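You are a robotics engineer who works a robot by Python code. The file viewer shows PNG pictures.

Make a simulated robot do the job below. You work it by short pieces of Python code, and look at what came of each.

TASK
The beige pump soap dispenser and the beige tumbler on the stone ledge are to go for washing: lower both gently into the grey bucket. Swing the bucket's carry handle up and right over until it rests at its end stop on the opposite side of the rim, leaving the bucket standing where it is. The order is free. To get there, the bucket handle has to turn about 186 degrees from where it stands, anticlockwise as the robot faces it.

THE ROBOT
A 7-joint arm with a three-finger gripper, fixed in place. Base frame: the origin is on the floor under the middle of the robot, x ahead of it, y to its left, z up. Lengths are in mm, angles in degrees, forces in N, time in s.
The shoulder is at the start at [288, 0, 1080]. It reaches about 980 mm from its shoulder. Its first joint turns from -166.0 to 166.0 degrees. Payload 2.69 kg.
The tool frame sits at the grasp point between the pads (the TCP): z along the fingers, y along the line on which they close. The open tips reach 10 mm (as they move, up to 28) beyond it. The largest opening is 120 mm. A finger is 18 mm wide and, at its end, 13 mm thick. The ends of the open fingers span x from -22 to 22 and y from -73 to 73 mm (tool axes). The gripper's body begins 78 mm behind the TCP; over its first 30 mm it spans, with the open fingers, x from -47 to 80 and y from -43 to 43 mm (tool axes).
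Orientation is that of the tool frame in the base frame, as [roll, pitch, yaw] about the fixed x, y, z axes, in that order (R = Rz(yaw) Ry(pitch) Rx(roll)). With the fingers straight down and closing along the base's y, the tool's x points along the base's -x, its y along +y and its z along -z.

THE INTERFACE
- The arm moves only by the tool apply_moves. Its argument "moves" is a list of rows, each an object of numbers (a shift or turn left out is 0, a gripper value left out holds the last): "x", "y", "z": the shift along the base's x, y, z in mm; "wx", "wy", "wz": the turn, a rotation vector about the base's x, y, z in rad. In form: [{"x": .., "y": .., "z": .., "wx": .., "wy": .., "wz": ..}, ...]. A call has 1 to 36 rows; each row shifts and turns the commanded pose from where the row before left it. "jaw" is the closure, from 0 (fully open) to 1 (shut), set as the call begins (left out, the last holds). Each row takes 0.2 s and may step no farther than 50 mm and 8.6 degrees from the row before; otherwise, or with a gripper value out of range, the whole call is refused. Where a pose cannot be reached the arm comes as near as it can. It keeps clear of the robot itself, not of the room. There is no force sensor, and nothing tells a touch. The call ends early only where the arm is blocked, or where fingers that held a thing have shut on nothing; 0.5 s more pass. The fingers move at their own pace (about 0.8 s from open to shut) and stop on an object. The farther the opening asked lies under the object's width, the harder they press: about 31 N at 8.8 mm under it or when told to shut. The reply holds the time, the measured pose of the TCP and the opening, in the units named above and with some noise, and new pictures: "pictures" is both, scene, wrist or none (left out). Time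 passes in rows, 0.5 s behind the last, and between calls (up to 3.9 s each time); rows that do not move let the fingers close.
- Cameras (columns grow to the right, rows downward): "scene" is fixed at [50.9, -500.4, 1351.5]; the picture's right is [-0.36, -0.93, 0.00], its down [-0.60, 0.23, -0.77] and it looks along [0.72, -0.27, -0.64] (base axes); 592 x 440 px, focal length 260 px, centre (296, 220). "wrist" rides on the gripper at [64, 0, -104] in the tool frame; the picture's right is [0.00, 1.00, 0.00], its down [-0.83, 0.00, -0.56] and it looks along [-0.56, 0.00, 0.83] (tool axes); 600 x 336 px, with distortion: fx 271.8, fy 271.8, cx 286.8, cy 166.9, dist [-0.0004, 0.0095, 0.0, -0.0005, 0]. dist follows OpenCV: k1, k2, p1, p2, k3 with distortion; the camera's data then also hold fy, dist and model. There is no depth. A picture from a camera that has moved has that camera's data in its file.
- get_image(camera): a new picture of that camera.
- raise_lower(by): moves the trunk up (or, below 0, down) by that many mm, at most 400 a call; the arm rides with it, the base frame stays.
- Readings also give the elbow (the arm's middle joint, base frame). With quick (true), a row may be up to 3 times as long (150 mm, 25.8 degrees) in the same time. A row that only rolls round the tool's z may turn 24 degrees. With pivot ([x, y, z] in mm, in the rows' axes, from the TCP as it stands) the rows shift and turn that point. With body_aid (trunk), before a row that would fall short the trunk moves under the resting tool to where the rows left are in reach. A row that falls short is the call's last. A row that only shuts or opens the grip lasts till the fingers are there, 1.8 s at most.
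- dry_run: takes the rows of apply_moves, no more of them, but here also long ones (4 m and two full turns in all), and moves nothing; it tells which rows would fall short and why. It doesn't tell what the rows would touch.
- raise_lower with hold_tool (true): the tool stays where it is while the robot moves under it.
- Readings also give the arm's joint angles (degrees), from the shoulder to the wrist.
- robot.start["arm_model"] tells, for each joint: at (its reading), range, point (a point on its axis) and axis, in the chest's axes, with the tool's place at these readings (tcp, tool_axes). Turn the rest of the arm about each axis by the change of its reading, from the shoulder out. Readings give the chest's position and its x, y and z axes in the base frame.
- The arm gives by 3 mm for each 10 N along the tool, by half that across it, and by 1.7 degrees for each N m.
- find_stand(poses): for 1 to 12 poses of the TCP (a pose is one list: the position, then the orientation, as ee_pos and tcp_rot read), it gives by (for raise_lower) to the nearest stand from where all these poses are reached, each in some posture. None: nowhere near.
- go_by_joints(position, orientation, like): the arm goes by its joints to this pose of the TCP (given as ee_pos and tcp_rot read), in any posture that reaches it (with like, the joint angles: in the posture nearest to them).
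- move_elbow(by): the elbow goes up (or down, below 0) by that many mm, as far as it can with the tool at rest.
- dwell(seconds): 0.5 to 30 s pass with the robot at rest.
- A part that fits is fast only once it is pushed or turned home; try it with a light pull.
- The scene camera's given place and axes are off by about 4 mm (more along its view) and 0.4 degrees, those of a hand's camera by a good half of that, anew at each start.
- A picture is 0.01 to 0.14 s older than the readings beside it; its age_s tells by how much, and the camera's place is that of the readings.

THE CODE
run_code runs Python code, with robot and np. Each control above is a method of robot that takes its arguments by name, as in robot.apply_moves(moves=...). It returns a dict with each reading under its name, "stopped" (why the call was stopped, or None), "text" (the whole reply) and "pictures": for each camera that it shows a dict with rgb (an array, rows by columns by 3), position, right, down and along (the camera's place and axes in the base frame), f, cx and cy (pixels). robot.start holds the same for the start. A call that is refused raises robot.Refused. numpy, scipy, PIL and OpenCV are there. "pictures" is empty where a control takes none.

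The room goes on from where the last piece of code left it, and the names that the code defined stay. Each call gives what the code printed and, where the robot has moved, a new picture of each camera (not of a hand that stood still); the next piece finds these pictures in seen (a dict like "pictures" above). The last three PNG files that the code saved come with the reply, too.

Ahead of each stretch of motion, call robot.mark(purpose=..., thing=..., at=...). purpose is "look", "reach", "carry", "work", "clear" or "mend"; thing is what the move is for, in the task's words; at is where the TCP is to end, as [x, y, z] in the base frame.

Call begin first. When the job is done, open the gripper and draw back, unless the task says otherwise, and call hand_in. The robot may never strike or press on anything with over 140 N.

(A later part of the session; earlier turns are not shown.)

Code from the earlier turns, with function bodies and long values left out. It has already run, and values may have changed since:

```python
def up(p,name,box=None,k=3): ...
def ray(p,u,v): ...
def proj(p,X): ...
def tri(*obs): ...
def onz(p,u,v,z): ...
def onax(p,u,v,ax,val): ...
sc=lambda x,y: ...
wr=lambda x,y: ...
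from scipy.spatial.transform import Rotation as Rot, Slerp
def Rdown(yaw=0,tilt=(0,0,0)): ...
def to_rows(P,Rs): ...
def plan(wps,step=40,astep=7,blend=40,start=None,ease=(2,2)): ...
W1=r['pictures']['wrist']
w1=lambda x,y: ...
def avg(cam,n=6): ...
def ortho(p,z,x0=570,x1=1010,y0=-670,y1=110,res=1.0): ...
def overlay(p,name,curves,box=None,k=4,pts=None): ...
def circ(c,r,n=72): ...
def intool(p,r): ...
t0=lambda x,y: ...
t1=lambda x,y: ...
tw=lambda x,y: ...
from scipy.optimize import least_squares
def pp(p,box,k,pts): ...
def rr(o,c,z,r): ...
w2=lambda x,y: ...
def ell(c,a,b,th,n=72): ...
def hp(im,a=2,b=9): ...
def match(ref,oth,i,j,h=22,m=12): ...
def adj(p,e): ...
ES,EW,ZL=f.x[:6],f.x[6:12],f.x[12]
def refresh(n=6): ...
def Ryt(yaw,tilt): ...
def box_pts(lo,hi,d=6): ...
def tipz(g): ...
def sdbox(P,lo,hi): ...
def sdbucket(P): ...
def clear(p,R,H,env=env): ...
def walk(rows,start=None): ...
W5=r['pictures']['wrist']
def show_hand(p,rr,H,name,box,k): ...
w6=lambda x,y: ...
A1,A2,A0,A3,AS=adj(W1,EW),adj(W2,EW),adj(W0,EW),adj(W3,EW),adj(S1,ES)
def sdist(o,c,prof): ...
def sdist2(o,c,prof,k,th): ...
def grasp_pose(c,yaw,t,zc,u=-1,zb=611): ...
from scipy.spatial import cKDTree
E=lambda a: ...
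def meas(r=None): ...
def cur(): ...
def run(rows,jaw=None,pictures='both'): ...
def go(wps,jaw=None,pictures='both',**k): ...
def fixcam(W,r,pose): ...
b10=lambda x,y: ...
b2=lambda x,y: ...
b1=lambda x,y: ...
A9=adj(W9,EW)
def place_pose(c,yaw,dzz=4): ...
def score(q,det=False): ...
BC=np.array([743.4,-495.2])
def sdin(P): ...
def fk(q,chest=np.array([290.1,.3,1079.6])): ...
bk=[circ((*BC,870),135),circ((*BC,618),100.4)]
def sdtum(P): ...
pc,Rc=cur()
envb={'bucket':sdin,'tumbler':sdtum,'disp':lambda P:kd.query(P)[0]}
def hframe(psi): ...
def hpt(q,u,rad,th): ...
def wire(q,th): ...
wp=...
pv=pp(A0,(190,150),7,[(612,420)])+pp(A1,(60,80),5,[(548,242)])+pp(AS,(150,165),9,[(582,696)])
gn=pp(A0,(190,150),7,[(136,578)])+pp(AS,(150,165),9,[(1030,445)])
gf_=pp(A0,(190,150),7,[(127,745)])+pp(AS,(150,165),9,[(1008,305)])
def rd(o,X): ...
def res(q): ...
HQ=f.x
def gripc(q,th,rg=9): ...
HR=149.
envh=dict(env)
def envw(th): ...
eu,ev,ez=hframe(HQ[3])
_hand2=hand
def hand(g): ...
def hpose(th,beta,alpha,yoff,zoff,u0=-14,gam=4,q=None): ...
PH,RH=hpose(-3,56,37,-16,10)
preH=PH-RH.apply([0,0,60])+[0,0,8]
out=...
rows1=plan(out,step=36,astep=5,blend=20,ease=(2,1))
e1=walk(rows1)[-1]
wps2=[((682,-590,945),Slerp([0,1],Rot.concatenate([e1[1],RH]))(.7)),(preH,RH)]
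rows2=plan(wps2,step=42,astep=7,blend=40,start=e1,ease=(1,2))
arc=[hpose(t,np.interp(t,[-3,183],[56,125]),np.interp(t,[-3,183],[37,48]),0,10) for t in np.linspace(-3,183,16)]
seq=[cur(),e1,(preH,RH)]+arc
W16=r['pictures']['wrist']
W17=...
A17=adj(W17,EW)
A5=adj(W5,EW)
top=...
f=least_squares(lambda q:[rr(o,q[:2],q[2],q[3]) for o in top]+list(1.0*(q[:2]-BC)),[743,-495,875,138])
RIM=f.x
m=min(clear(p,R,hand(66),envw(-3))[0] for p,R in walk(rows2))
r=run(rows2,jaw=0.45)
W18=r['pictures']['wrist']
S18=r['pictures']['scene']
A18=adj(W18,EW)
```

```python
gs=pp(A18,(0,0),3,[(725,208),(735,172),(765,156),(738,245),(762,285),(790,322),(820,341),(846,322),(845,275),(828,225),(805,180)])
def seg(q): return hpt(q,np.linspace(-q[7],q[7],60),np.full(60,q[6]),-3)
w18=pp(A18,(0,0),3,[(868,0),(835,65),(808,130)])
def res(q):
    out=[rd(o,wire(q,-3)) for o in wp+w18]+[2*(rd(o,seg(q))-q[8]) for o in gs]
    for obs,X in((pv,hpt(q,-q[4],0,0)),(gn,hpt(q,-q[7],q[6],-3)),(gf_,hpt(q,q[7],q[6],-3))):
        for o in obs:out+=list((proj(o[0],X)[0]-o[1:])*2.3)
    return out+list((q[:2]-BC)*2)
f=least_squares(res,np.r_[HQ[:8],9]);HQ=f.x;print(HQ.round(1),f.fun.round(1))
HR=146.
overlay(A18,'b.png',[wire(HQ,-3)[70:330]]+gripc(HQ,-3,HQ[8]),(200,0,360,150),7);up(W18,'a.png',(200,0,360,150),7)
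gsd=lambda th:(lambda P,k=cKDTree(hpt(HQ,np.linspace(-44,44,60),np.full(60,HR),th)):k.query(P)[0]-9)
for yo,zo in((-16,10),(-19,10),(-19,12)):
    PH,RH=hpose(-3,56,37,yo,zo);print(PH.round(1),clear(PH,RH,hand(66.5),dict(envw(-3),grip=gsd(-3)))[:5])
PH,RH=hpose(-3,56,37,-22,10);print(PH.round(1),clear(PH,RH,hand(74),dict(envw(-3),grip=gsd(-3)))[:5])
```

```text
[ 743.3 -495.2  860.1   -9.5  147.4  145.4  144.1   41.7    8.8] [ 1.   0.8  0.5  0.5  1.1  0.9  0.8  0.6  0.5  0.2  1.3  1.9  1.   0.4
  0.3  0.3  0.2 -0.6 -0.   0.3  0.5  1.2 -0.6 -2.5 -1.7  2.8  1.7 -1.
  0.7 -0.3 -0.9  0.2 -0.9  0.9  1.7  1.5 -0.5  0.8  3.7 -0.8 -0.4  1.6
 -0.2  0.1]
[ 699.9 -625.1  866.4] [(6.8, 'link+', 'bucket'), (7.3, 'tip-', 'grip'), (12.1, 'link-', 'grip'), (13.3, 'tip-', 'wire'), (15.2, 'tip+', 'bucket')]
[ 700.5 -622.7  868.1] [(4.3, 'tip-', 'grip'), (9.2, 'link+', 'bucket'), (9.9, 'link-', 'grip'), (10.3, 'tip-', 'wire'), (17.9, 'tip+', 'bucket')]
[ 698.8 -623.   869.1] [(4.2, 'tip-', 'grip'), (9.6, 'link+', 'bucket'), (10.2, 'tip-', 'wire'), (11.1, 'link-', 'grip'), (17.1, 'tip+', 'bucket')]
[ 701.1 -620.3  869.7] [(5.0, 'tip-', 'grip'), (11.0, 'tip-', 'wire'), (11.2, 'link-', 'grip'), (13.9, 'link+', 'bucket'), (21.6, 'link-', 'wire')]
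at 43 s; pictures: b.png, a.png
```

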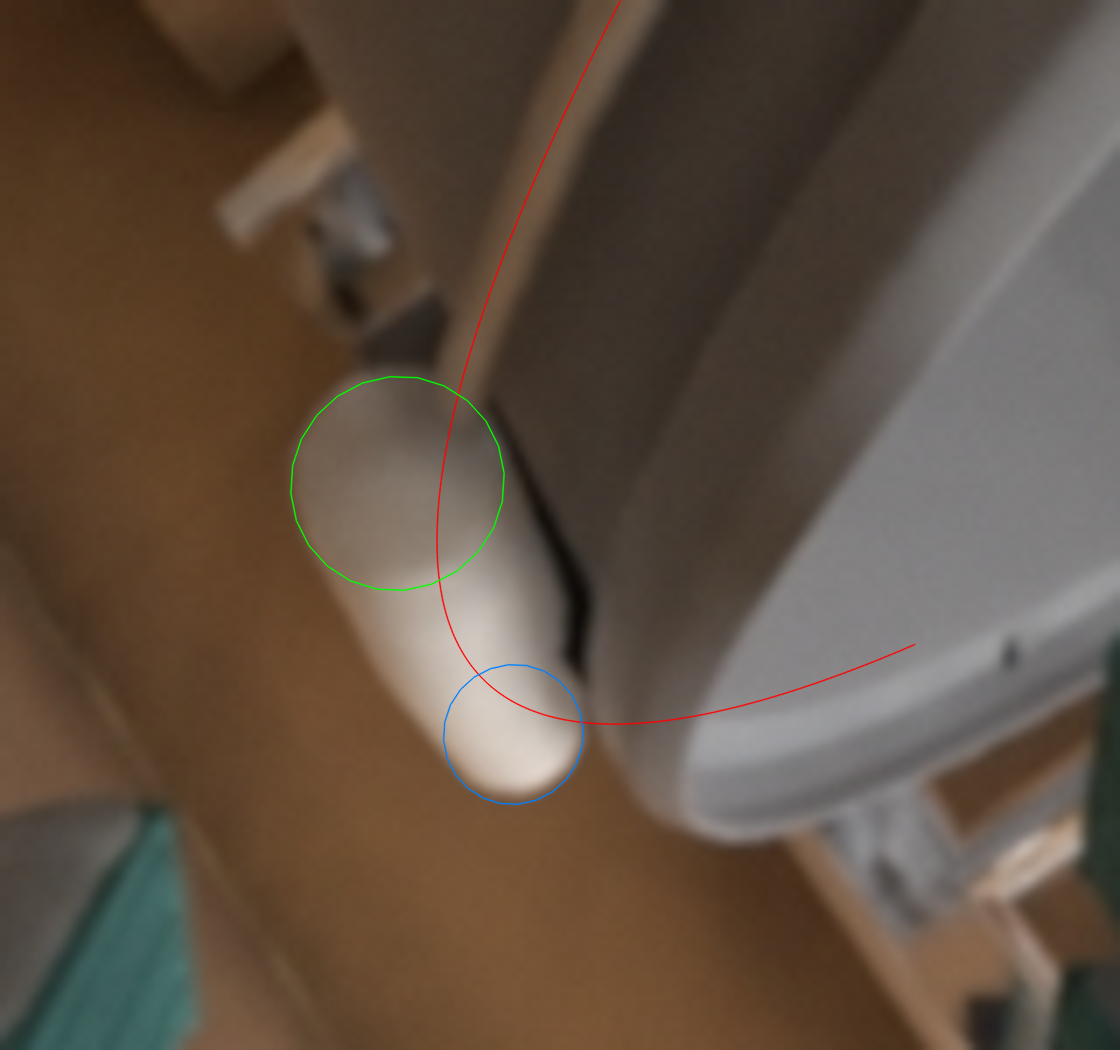

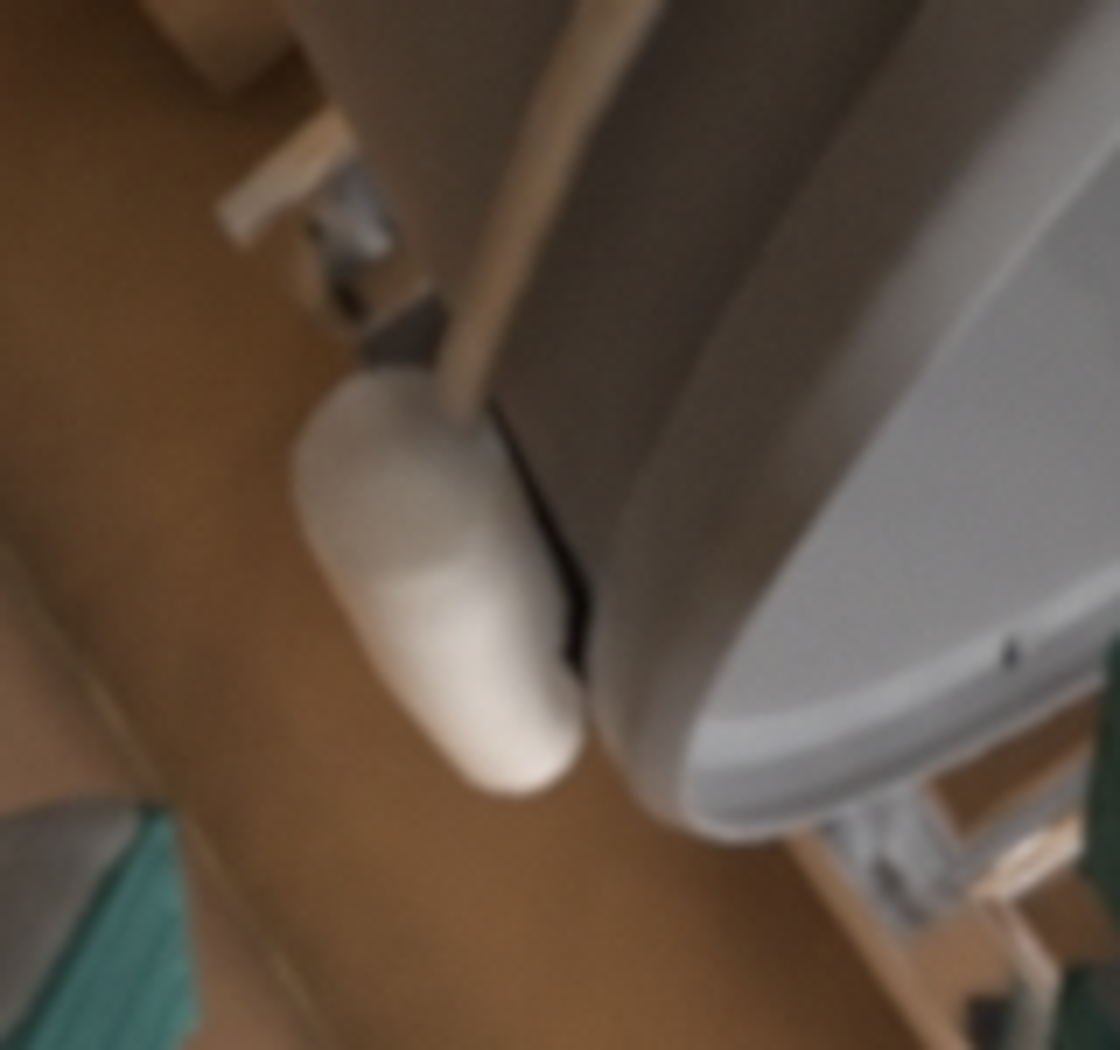

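```python
HR=147.
PH,RH=hpose(-3,56,37,-21.5,10)
rows=plan([(PH,RH)],step=24,ease=(1,2))
print([clear(p,R,hand(74),dict(envw(-3),grip=gsd(-3)))[0] for p,R in walk(rows)])
robot.mark(purpose='reach',thing="bucket's carry handle",at=PH.round().tolist())
r=run(rows,jaw=0.385);r19=r;W19=r['pictures']['wrist'];A19=adj(W19,EW)
overlay(A19,'b.png',[wire(HQ,-3)[90:330]]+gripc(HQ,-3)+[circ(RIM[:3],RIM[3])[44:]],None,3)
```

```text
[(17.8, 'tip-', 'grip'), (8.8, 'tip-', 'grip'), (6.4, 'tip-', 'grip'), (5.8, 'tip-', 'grip'), (5.5, 'tip-', 'grip')]
5 rows None
time_s: 44.6
ee_pos: [701.4, -622.3, 869.1]
tcp_rot: [131.9, 41.0, 129.8]
finger_gap: 72.7
joint angles: [89.8, 78.8, 44.1, 55.0, 21.8, 51.2, -62.5]
elbow: [315.6, -390.4, 1129.3]
joints allow a turn about the tool's z of: [250.0, -130.0]
trunk travel left (down, up): [-377.0, 209.0]
chest position: [289.5, -1.7, 1078.6]
chest axes: [[1.0, 0.0, -0.0008], [0.0, 1.0, 0.0012], [0.0008, -0.0012, 1.0]]
dev [ 0.6 -0.6 -0.3] [ 0.23  0.18 -0.19]
at 45 s; pictures: scene, wrist, b.png
```

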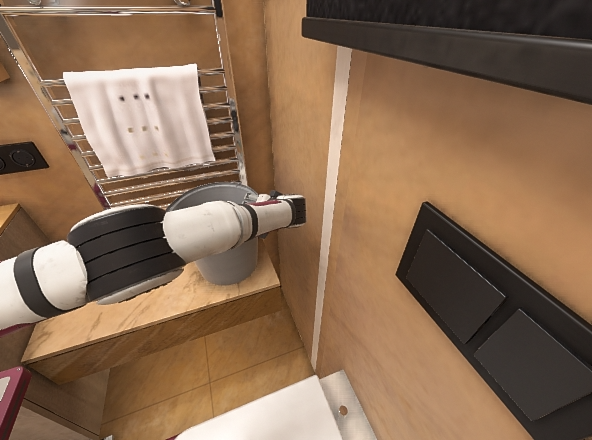

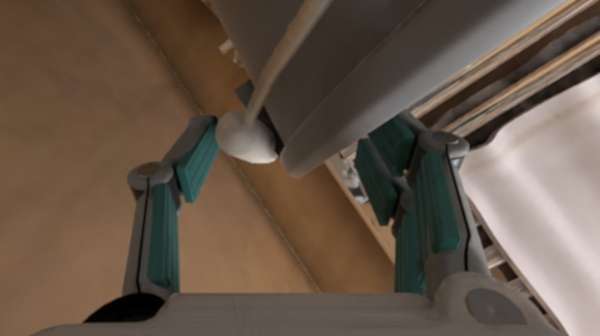

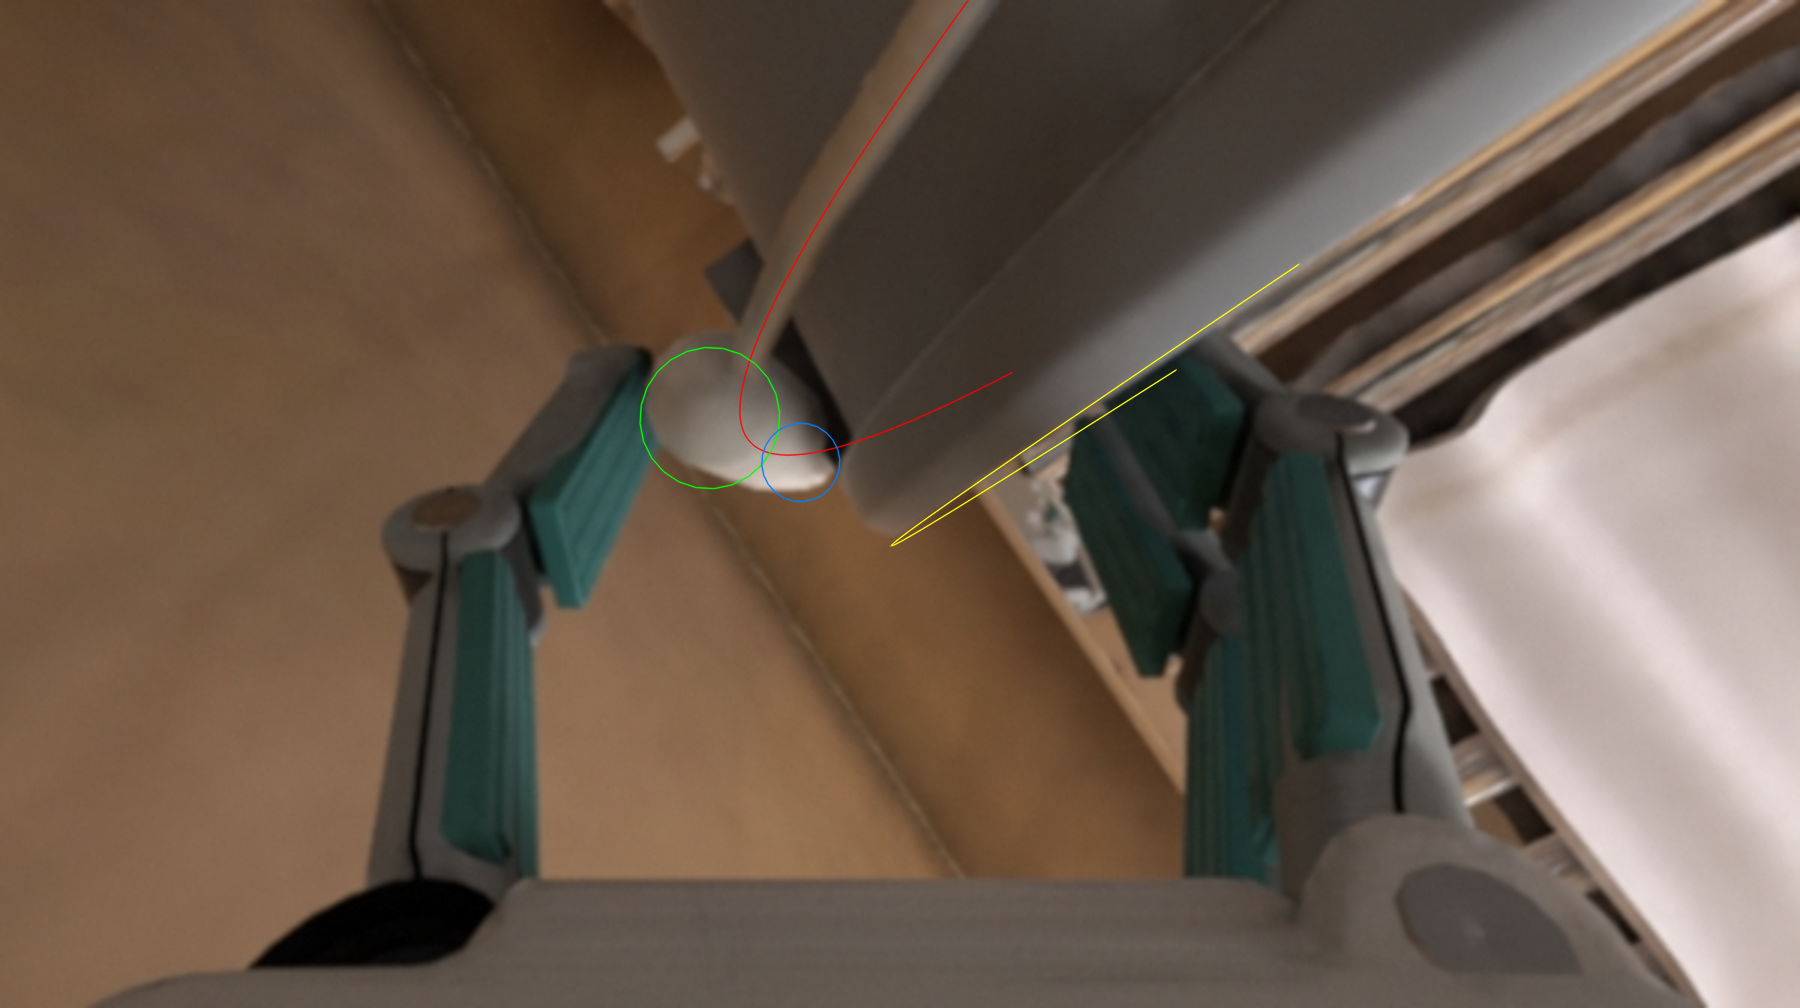

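```python
beta=lambda t:np.interp(t,[-3,25,155,183],[56,61,126,131]);alpha=lambda t:np.interp(t,[-3,90,183],[37,47,48])
def arc_rows(seq):
    seq=[cur()]+seq;return to_rows([a for a,b in seq],[b for a,b in seq])
seq=[hpose(t,beta(t),alpha(t),yo,zo) for t,yo,zo in((-3,-24.5,9),(-2,-27,8),(1,-27,8),(5.5,-27,8),(11,-27,8),(17,-27,8),(22,-27,8),(25,-27,8))]
robot.mark(purpose='work',thing="bucket's carry handle",at=hpose(183,131,48,27,8)[0].round().tolist())
r=run(arc_rows(seq));r20=r;W20=r['pictures']['wrist'];A20=adj(W20,EW);S20=r['pictures']['scene']
overlay(A20,'b.png',[wire(HQ,25)[90:330]]+gripc(HQ,25)+[circ(RIM[:3],RIM[3])[48:]],None,3);overlay(adj(S20,ES),'a.png',bk,(100,100,340,300),5)
```

```text
8 rows None
time_s: 46.7
ee_pos: [708.1, -602.0, 939.3]
tcp_rot: [137.9, 43.5, 135.9]
finger_gap: 73.2
joint angles: [91.4, 68.8, 44.9, 64.2, 21.4, 48.0, -61.9]
elbow: [308.9, -377.3, 1197.9]
joints allow a turn about the tool's z of: [250.0, -150.0]
trunk travel left (down, up): [-377.0, 209.0]
chest position: [289.6, -1.7, 1078.6]
chest axes: [[1.0, 0.0, -0.0008], [0.0, 1.0, 0.0012], [0.0008, -0.0012, 1.0]]
dev [ 2.3  0.2 -0.3] [ 0.05 -0.06 -0.02]
at 47 s; pictures: scene, wrist, b.png, a.png
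```

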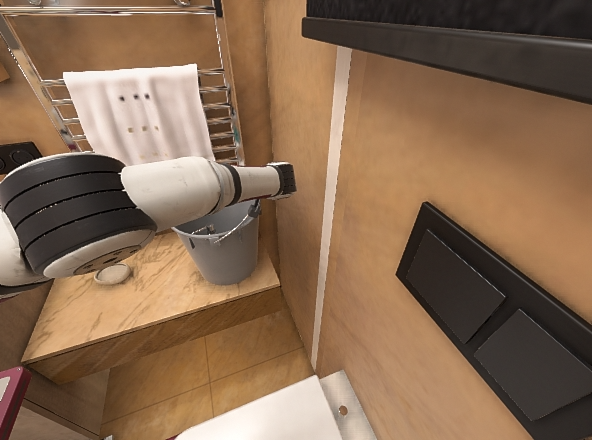

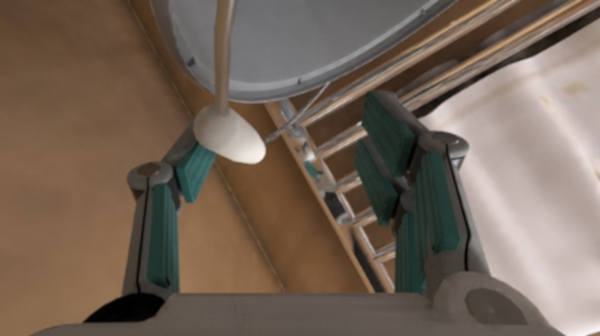

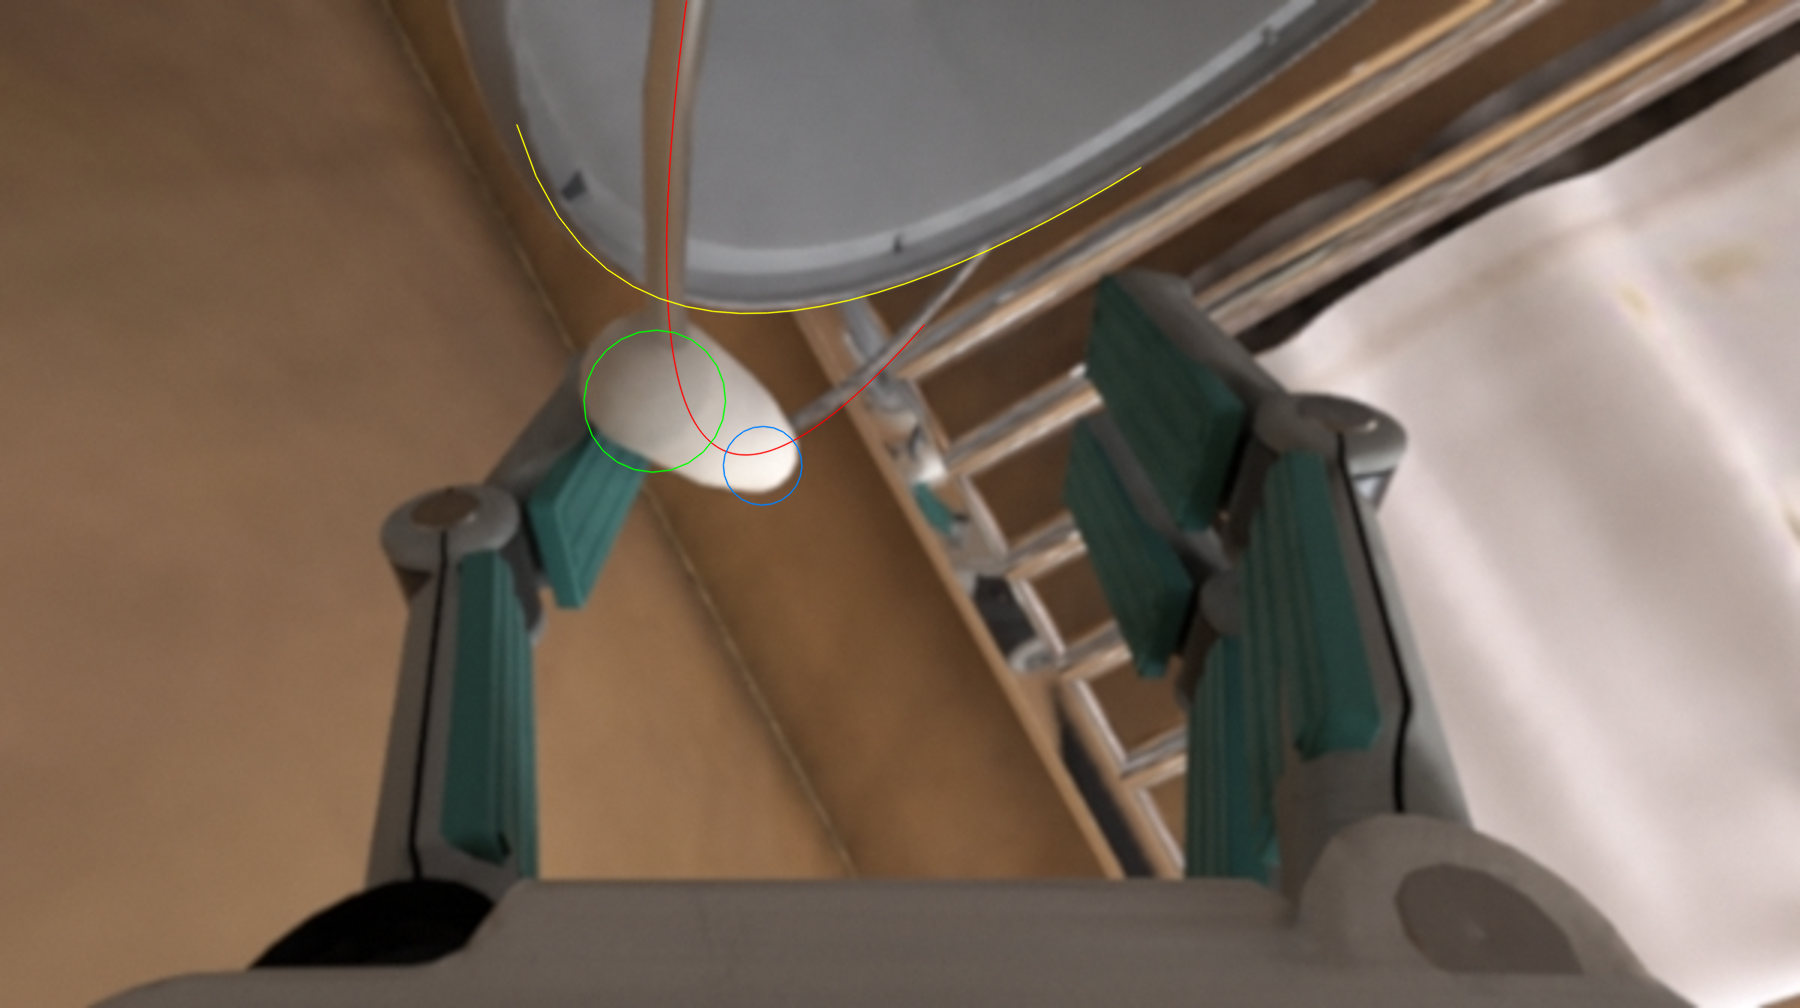

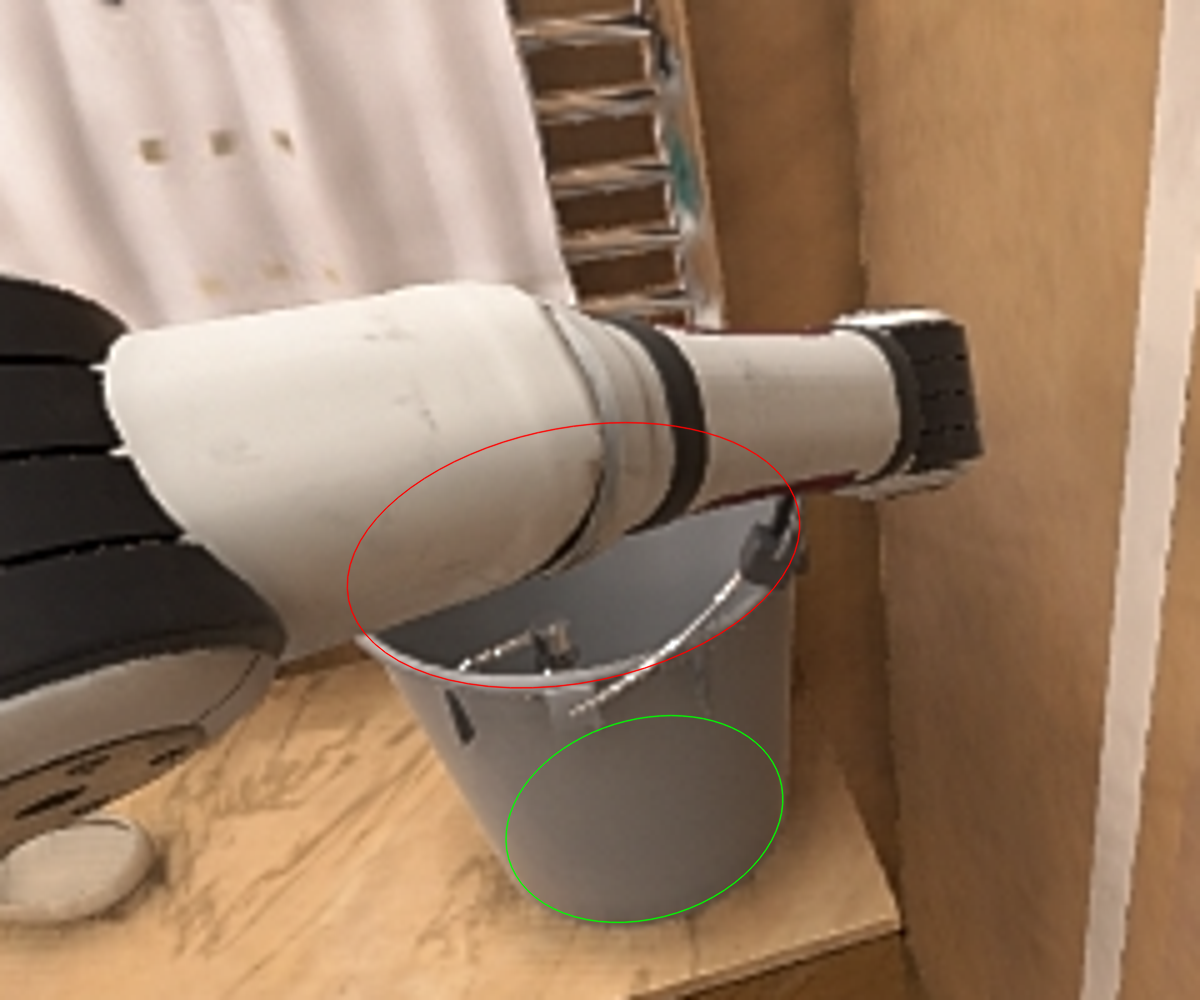

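```python
HQ[2]=858.8
beta=lambda t:np.interp(t,[-3,25,58,68,128,155,183],[56,61,68,70,120,130,135])
seq=[hpose(t,beta(t),alpha(t),-27,8) for t in(29,36,44,52,58)]
seq2=[hpose(t,beta(t),alpha(t),np.interp(t,[70,128],[-3,2]),9) for t in(71,77,85,93,101,109,117,124,128)]
print(robot.dry_run(moves=arc_rows(seq+seq2))['text'],min(clear(p,R,hand(73),envh)[0] for p,R in seq+seq2))
print((seq2[0][0]-seq[-1][0]).round(1),[clear(*hpose(t,beta(t),alpha(t),0,9),hand(26),{'w':envw(t)['wire'],'g':gsd(t)})[:3] for t in(71,128)])
r=run(arc_rows(seq),pictures='none')
assert not r['stopped']
r=run([{}]+arc_rows(seq2),jaw=1-26/120);r21=r;W21=r['pictures']['wrist'];A21=adj(W21,EW);S21=r['pictures']['scene']
overlay(A21,'b.png',[wire(HQ,128)[90:380]]+gripc(HQ,128)+[circ(RIM[:3],RIM[3])[:20]],None,3);overlay(adj(S21,ES),'a.png',bk+[wire(HQ,128)],(100,100,340,300),5)
```

```text
every row is in reach (24.4, 'tip-', 'bucket')
[0.4 7.9 6. ] [[(4.0, 'tip+', 'g'), (4.0, 'tip-', 'g'), (8.7, 'link+', 'g')], [(3.8, 'tip+', 'g'), (3.9, 'tip-', 'g'), (9.1, 'link+', 'g')]]
5 rows None
time_s: 48.1
ee_pos: [714.9, -545.7, 999.4]
tcp_rot: [147.7, 45.2, 145.3]
finger_gap: 73.2
joint angles: [93.7, 56.3, 47.2, 79.9, 21.5, 39.8, -62.6]
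elbow: [293.5, -340.9, 1275.6]
joints allow a turn about the tool's z of: [260.0, -160.0]
trunk travel left (down, up): [-377.0, 209.0]
chest position: [289.5, -1.6, 1078.6]
chest axes: [[1.0, -0.0001, -0.0008], [0.0001, 1.0, 0.001], [0.0008, -0.001, 1.0]]
dev [0.2 0.1 1.1] [ 0.11  0.08 -0.21]
10 rows None
time_s: 51.0
ee_pos: [739.1, -398.8, 982.2]
tcp_rot: [-140.2, 38.6, -161.2]
finger_gap: 26.1
joint angles: [77.9, 33.3, 40.4, 124.1, 15.1, -24.3, -74.0]
elbow: [363.9, -228.8, 1391.2]
joints allow a turn about the tool's z of: [350.0, -260.0]
trunk travel left (down, up): [-377.0, 209.0]
chest position: [289.3, -0.0, 1080.4]
chest axes: [[1.0, 0.0, -0.0008], [0.0, 1.0, 0.0006], [0.0008, -0.0006, 1.0]]
dev [0.8 2.4 1.2] [0.02 0.11 0.16]
at 51 s; pictures: scene, wrist, b.png, a.png
```

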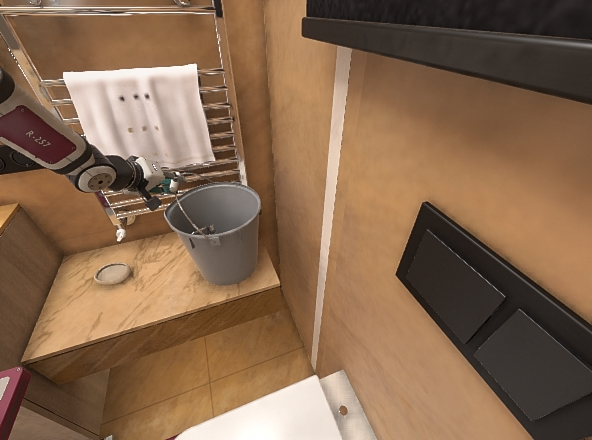

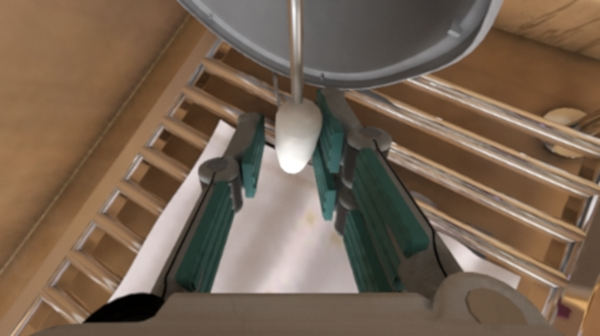

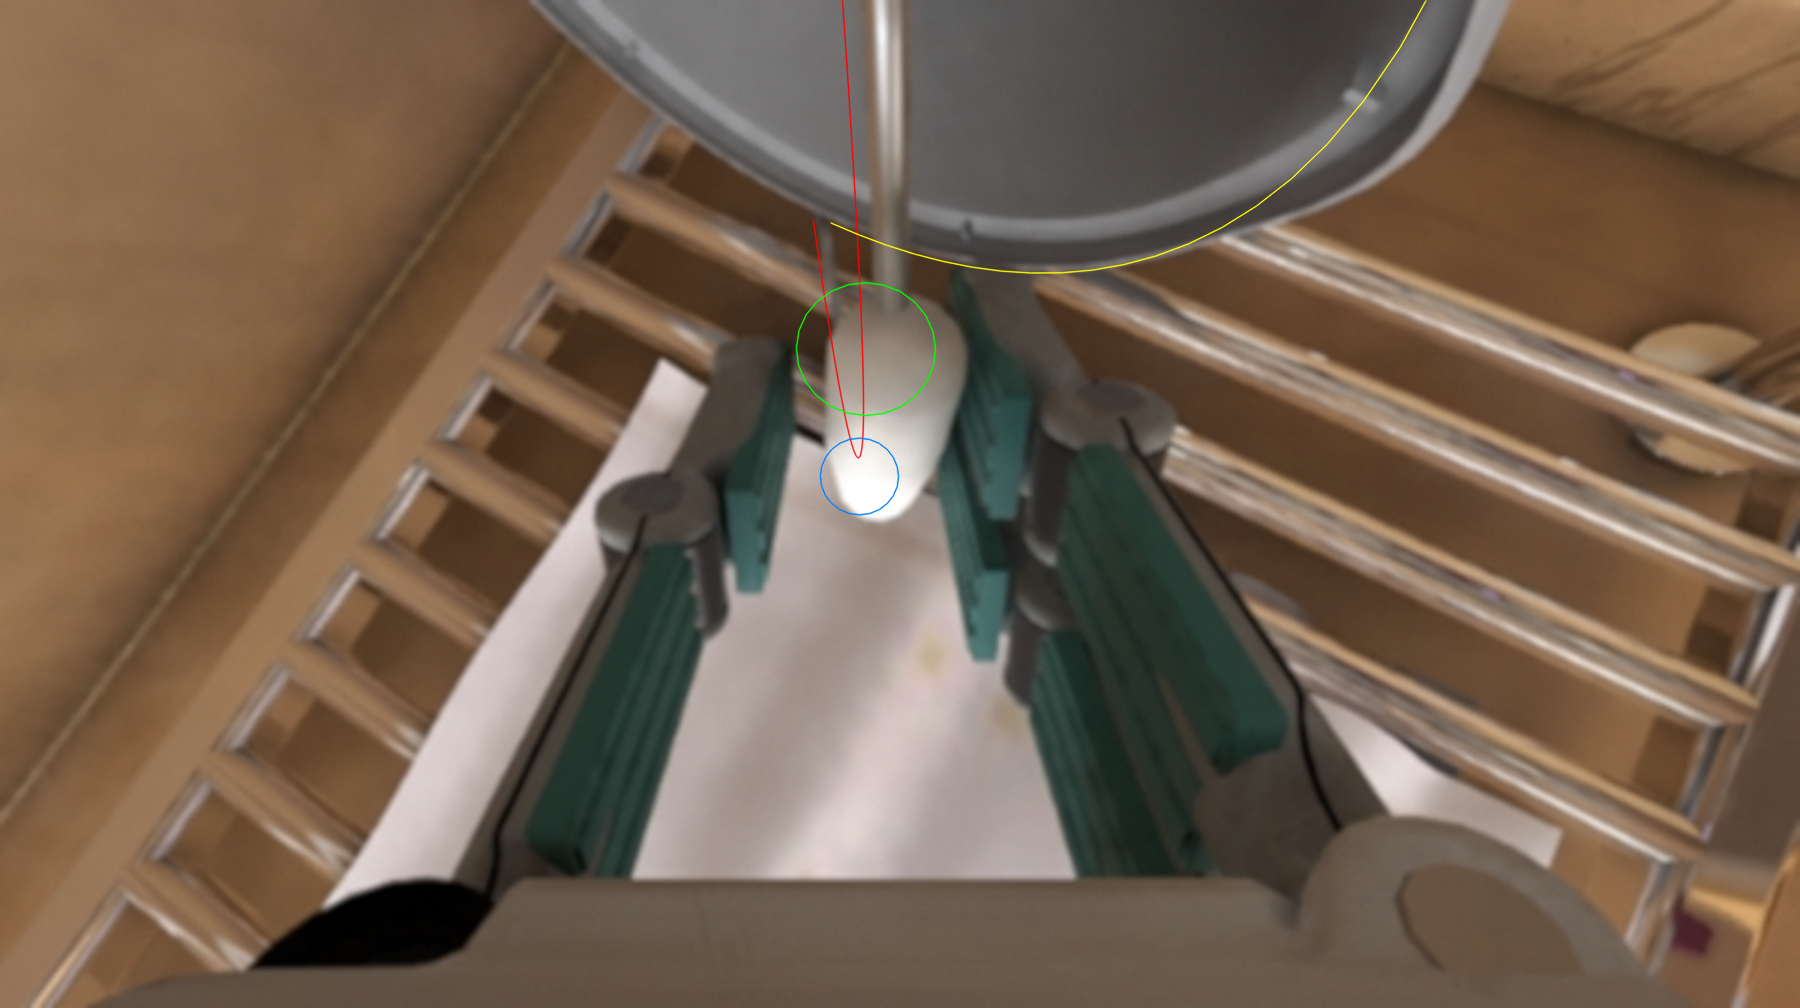

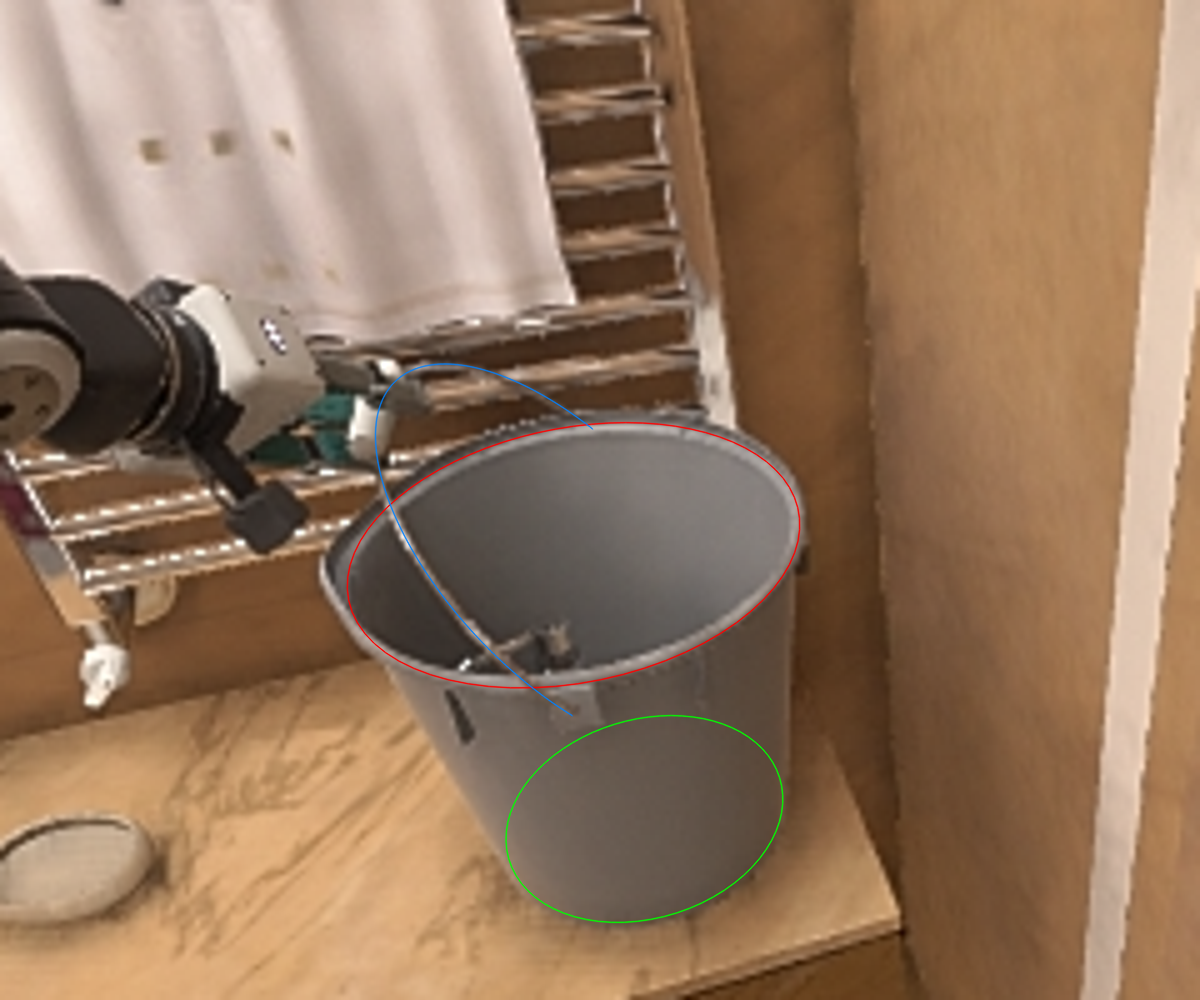

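```python
HQ[1]=-494.2
beta=lambda t:np.interp(t,[128,141,160,183],[120,123,130,136])
seq=[hpose(t,beta(t),alpha(t),yo,9) for t,yo in((141,27),(147,27),(155,27),(163,27),(170,27),(175.5,27),(179.5,27),(182,27),(183,25.5),(183,22))]
for (p,R) in seq:print(p.round(),clear(p,R,hand(73),envh)[:2])
rows=arc_rows(seq);print(robot.dry_run(moves=rows)['text'])
assert min(clear(p,R,hand(73),envh)[0][0] for p,R in seq)>4
r=run(rows,jaw=0.39);r22=r;W22=r['pictures']['wrist'];A22=adj(W22,EW);S22=r['pictures']['scene']
overlay(A22,'b.png',[wire(HQ,183)[90:330]]+gripc(HQ,183),None,3);overlay(adj(S22,ES),'a.png',[wire(HQ,183)]+gripc(HQ,183),(110,150,290,300),7)
```

```text
[ 739. -397.  971.] [(40.7, 'tip+', 'bucket'), (59.0, 'link+', 'bucket')]
[ 741. -388.  960.] [(26.2, 'tip+', 'bucket'), (47.8, 'link+', 'bucket')]
[ 743. -377.  943.] [(6.5, 'tip+', 'bucket'), (34.6, 'link+', 'bucket')]
[ 745. -369.  924.] [(-2.5, 'tip+', 'bucket'), (25.5, 'link+', 'bucket')]
[ 746. -364.  907.] [(0.1, 'tip+', 'bucket'), (24.5, 'link+', 'bucket')]
[ 746. -361.  894.] [(9.2, 'tip+', 'bucket'), (29.2, 'link+', 'bucket')]
[ 746. -361.  884.] [(10.3, 'tip+', 'bucket'), (33.3, 'link+', 'bucket')]
[ 747. -360.  878.] [(10.7, 'tip+', 'bucket'), (33.8, 'tip-', 'bucket')]
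[ 747. -359.  874.] [(11.9, 'tip+', 'bucket'), (30.4, 'tip-', 'bucket')]
[ 747. -357.  872.] [(14.6, 'tip+', 'bucket'), (27.0, 'tip-', 'bucket')]
every row is in reach
Traceback (most recent call last):
  File "code44", line 7, in <module>
    assert min(clear(p,R,hand(73),envh)[0][0] for p,R in seq)>4
           ^^^^^^^^^^^^^^^^^^^^^^^^^^^^^^^^^^^^^^^^^^^^^^^^^^^^
AssertionError
at 51 s; pictures: scene, wrist
```

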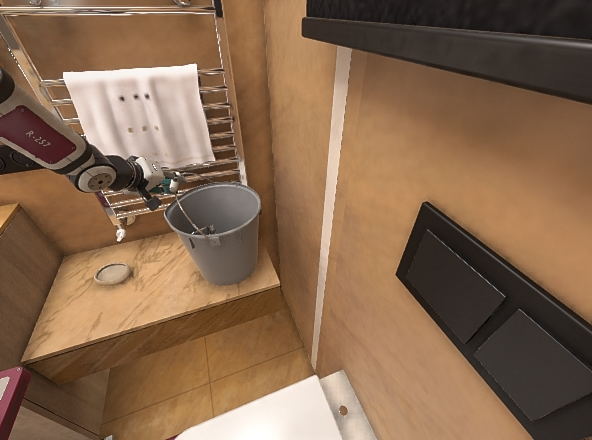

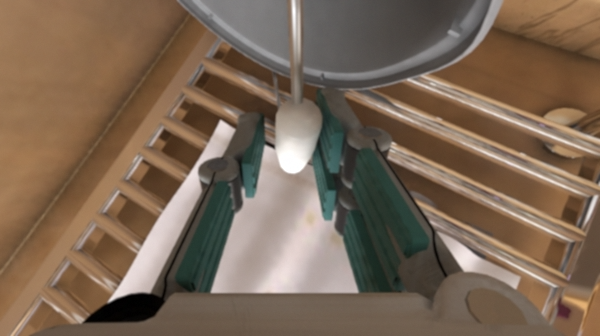

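```python
lip=pp(A21,(0,0),3,[(1510,0),(1490,55),(1460,110),(1420,155),(1370,187),(1300,215),(1220,242),(1100,264)])+pp(A1,(60,110),6,[(1090,365),(1165,470),(1205,570),(1232,650),(1230,710),(1200,765),(1150,810)])+pp(AS,(150,165),10,[(200,590),(165,545),(142,495),(143,455),(170,415),(230,360)])+pp(A17,(0,0),3,[(1800,145),(1700,250),(1610,332),(1510,405)])
for z in(868,872,876):
    print(z)
    for o in lip:
        X=onz(*o,z)-[*BC,0];print('(%d,%d)'%(X@eu,-X@ev),end=' ')
    print()
up(W21,'a.png',(330,0,530,110),7);up(W1,'b.png',(200,140,290,270),8);up(S21,'c.png',(150,180,220,250),14)
```

```text
868
(-30,145) (-21,149) (-9,153) (2,155) (15,153) (32,147) (55,137) (92,114) (-99,103) (-70,124) (-38,138) (-10,149) (13,152) (37,146) (59,133) (-53,126) (-30,140) (-4,151) (16,155) (36,150) (64,137) (-77,130) (-56,145) (-33,157) (-4,166) 
872
(-33,144) (-24,148) (-13,152) (-1,153) (11,152) (27,146) (49,136) (85,114) (-102,103) (-73,124) (-42,138) (-14,149) (8,151) (32,145) (54,133) (-59,124) (-35,138) (-9,149) (10,152) (30,148) (58,135) (-78,124) (-58,138) (-35,150) (-7,159) 
876
(-36,142) (-28,147) (-17,150) (-5,152) (6,150) (22,144) (43,136) (78,114) (-105,103) (-76,124) (-45,138) (-18,149) (4,151) (28,145) (49,133) (-64,122) (-41,135) (-15,146) (4,150) (24,146) (52,133) (-80,118) (-60,131) (-38,143) (-11,152)
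at 51 s; pictures: a.png, b.png, c.png
```

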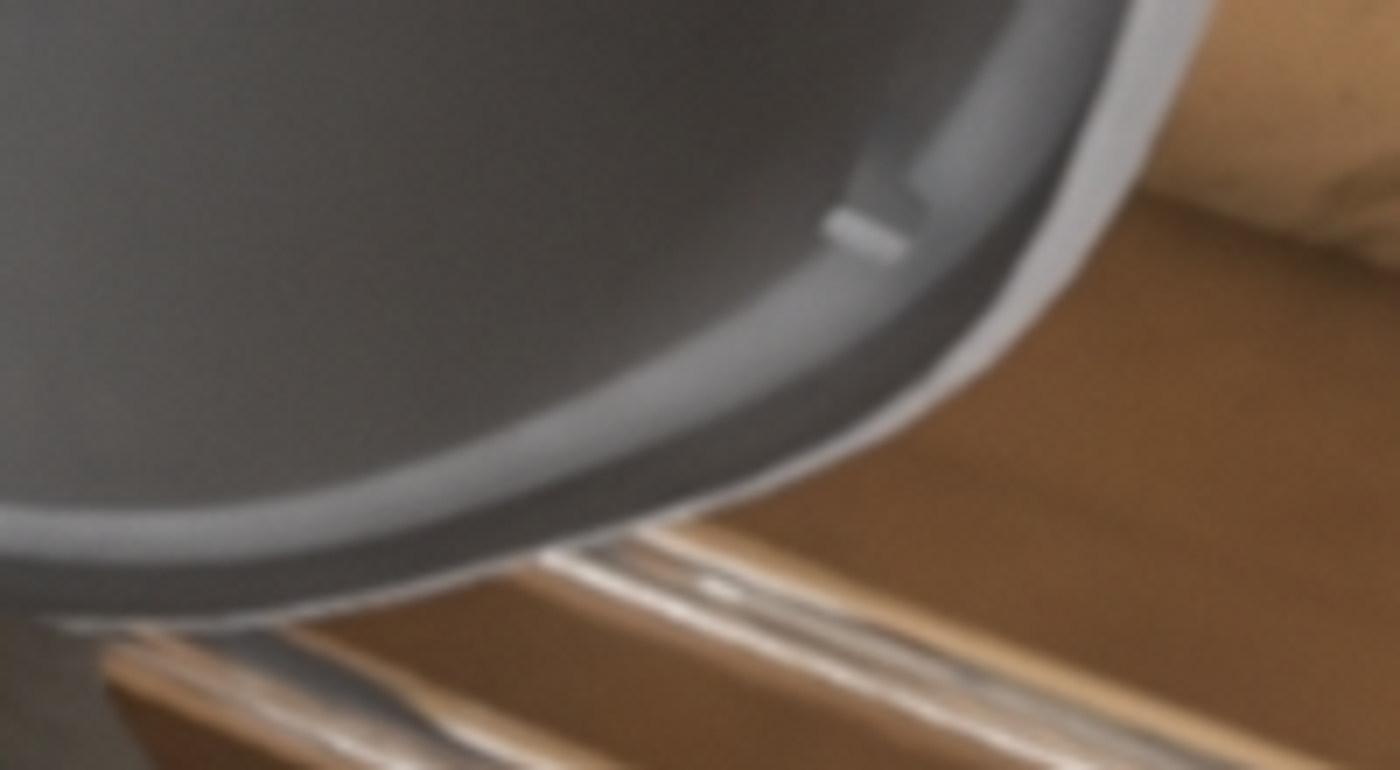

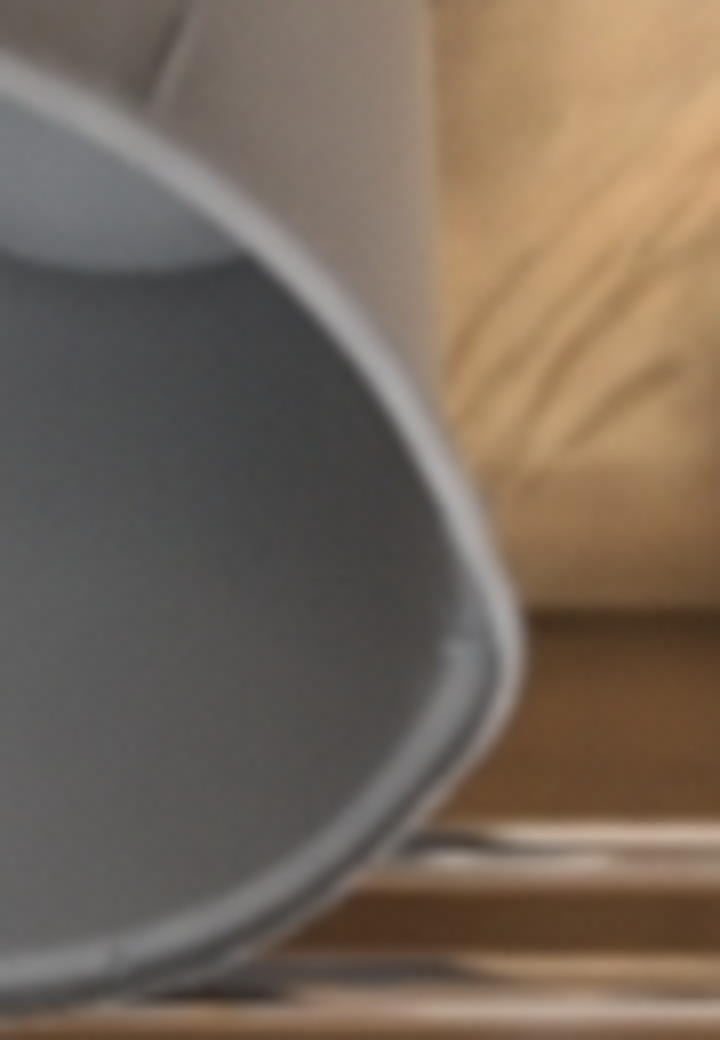

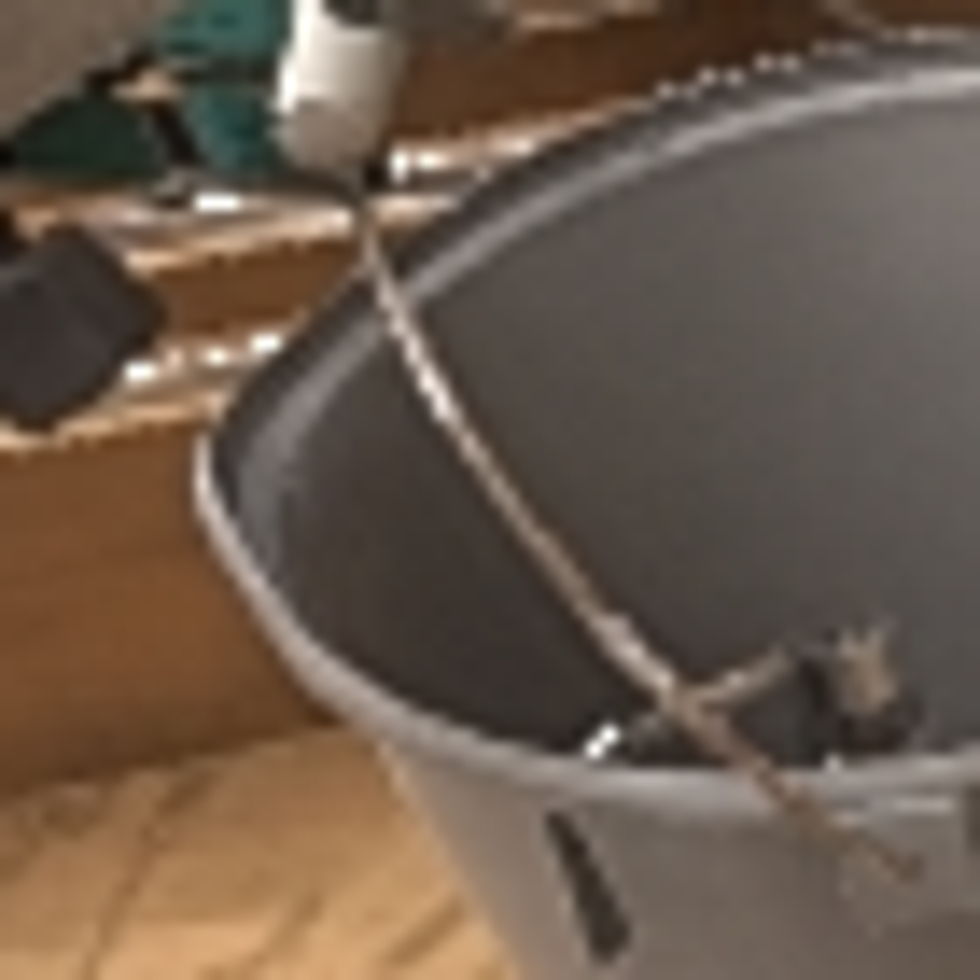

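```python
eu,ev,ez=hframe(HQ[3])
us=np.arange(-100,100.1,1);vs=np.interp(np.abs(us),[0,17,28,37,48,60,78,100],[152,150,146.5,142,136.5,130,119,98])
LP=np.vstack([np.r_[BC,0]+np.outer(us,eu)-np.outer(vs-k,ev)+[0,0,z] for z in np.arange(860,879,1.5) for k in(0,4,8)]);kl=cKDTree(LP)
def hpose2(th,b,a,g,d,uc,gap=0,gam=6):
    p,R=hpose(th,b,a,0,0,u0=uc,gam=gam);ar=np.radians(a)
    return p-R.apply([22-d*np.cos(ar),g/2-9-gap,tipz(g)-d*np.sin(ar)]),R
HR=146.
def fine(g):
    H=hand(g);kz=tipz(g)-52;H['tip+']=box_pts((-22,g/2,kz+7),(22,g/2+14,kz+52),2);return H
Hf=fine(62)
tab=[(139,121,24,-22,0),(145,121,19,-28,0),(152,121,14,-33,0),(159,121,12,-35,0),(165,122,11.5,-35,0),(170,123,11.5,-35,0),(174.5,125,11.5,-35,0),(178.5,127,12,-35,0),(181.5,129,12,-35,0),(183,130,12,-35,1),(183,130,12,-35,5)]
seq=[hpose2(t,b,48,62,d,uc,gp) for t,b,d,uc,gp in tab]
enve=dict(envh,lip=lambda P:kl.query(P)[0])
for (p,R),t in zip(seq,tab):print(t[0],p.round(),clear(p,R,Hf,enve)[:3])
rows=arc_rows(seq);print(robot.dry_run(moves=rows)['text'],rows[0])
```

```text
139 [ 736. -395.  975.] [(46.6, 'tip+', 'bucket'), (49.0, 'tip+', 'lip'), (64.8, 'link+', 'bucket')]
145 [ 732. -382.  967.] [(35.0, 'tip+', 'bucket'), (37.2, 'tip+', 'lip'), (60.4, 'link+', 'bucket')]
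152 [ 729. -370.  956.] [(23.5, 'tip+', 'bucket'), (25.5, 'tip+', 'lip'), (55.3, 'link+', 'lip')]
159 [ 728. -361.  941.] [(13.2, 'tip+', 'lip'), (13.8, 'tip+', 'bucket'), (47.9, 'link+', 'lip')]
165 [ 730. -356.  928.] [(3.7, 'tip+', 'lip'), (4.4, 'tip+', 'bucket'), (41.6, 'link+', 'lip')]
170 [ 730. -353.  915.] [(2.8, 'tip+', 'lip'), (7.0, 'tip+', 'bucket'), (37.9, 'link+', 'lip')]
174.5 [ 731. -350.  904.] [(4.0, 'tip+', 'lip'), (12.9, 'tip+', 'bucket'), (37.1, 'link+', 'lip')]
178.5 [ 731. -349.  894.] [(7.5, 'tip+', 'lip'), (19.7, 'tip+', 'bucket'), (30.0, 'tip-', 'bucket')]
181.5 [ 732. -347.  886.] [(11.3, 'tip+', 'lip'), (23.2, 'tip+', 'bucket'), (24.2, 'tip-', 'bucket')]
183 [ 732. -346.  882.] [(14.7, 'tip+', 'lip'), (20.4, 'tip-', 'bucket'), (23.8, 'tip-', 'lip')]
183 [ 732. -343.  879.] [(16.6, 'tip-', 'bucket'), (18.7, 'tip+', 'lip'), (20.0, 'tip-', 'lip')]
every row is in reach {'x': -2.2178447343036396, 'y': 6.101875537257058, 'z': -6.410239810825601, 'wx': -0.01902437833315026, 'wy': -0.0027642276363606553, 'wz': 0.02971254864339448}
at 51 s; pictures: scene, wrist
```

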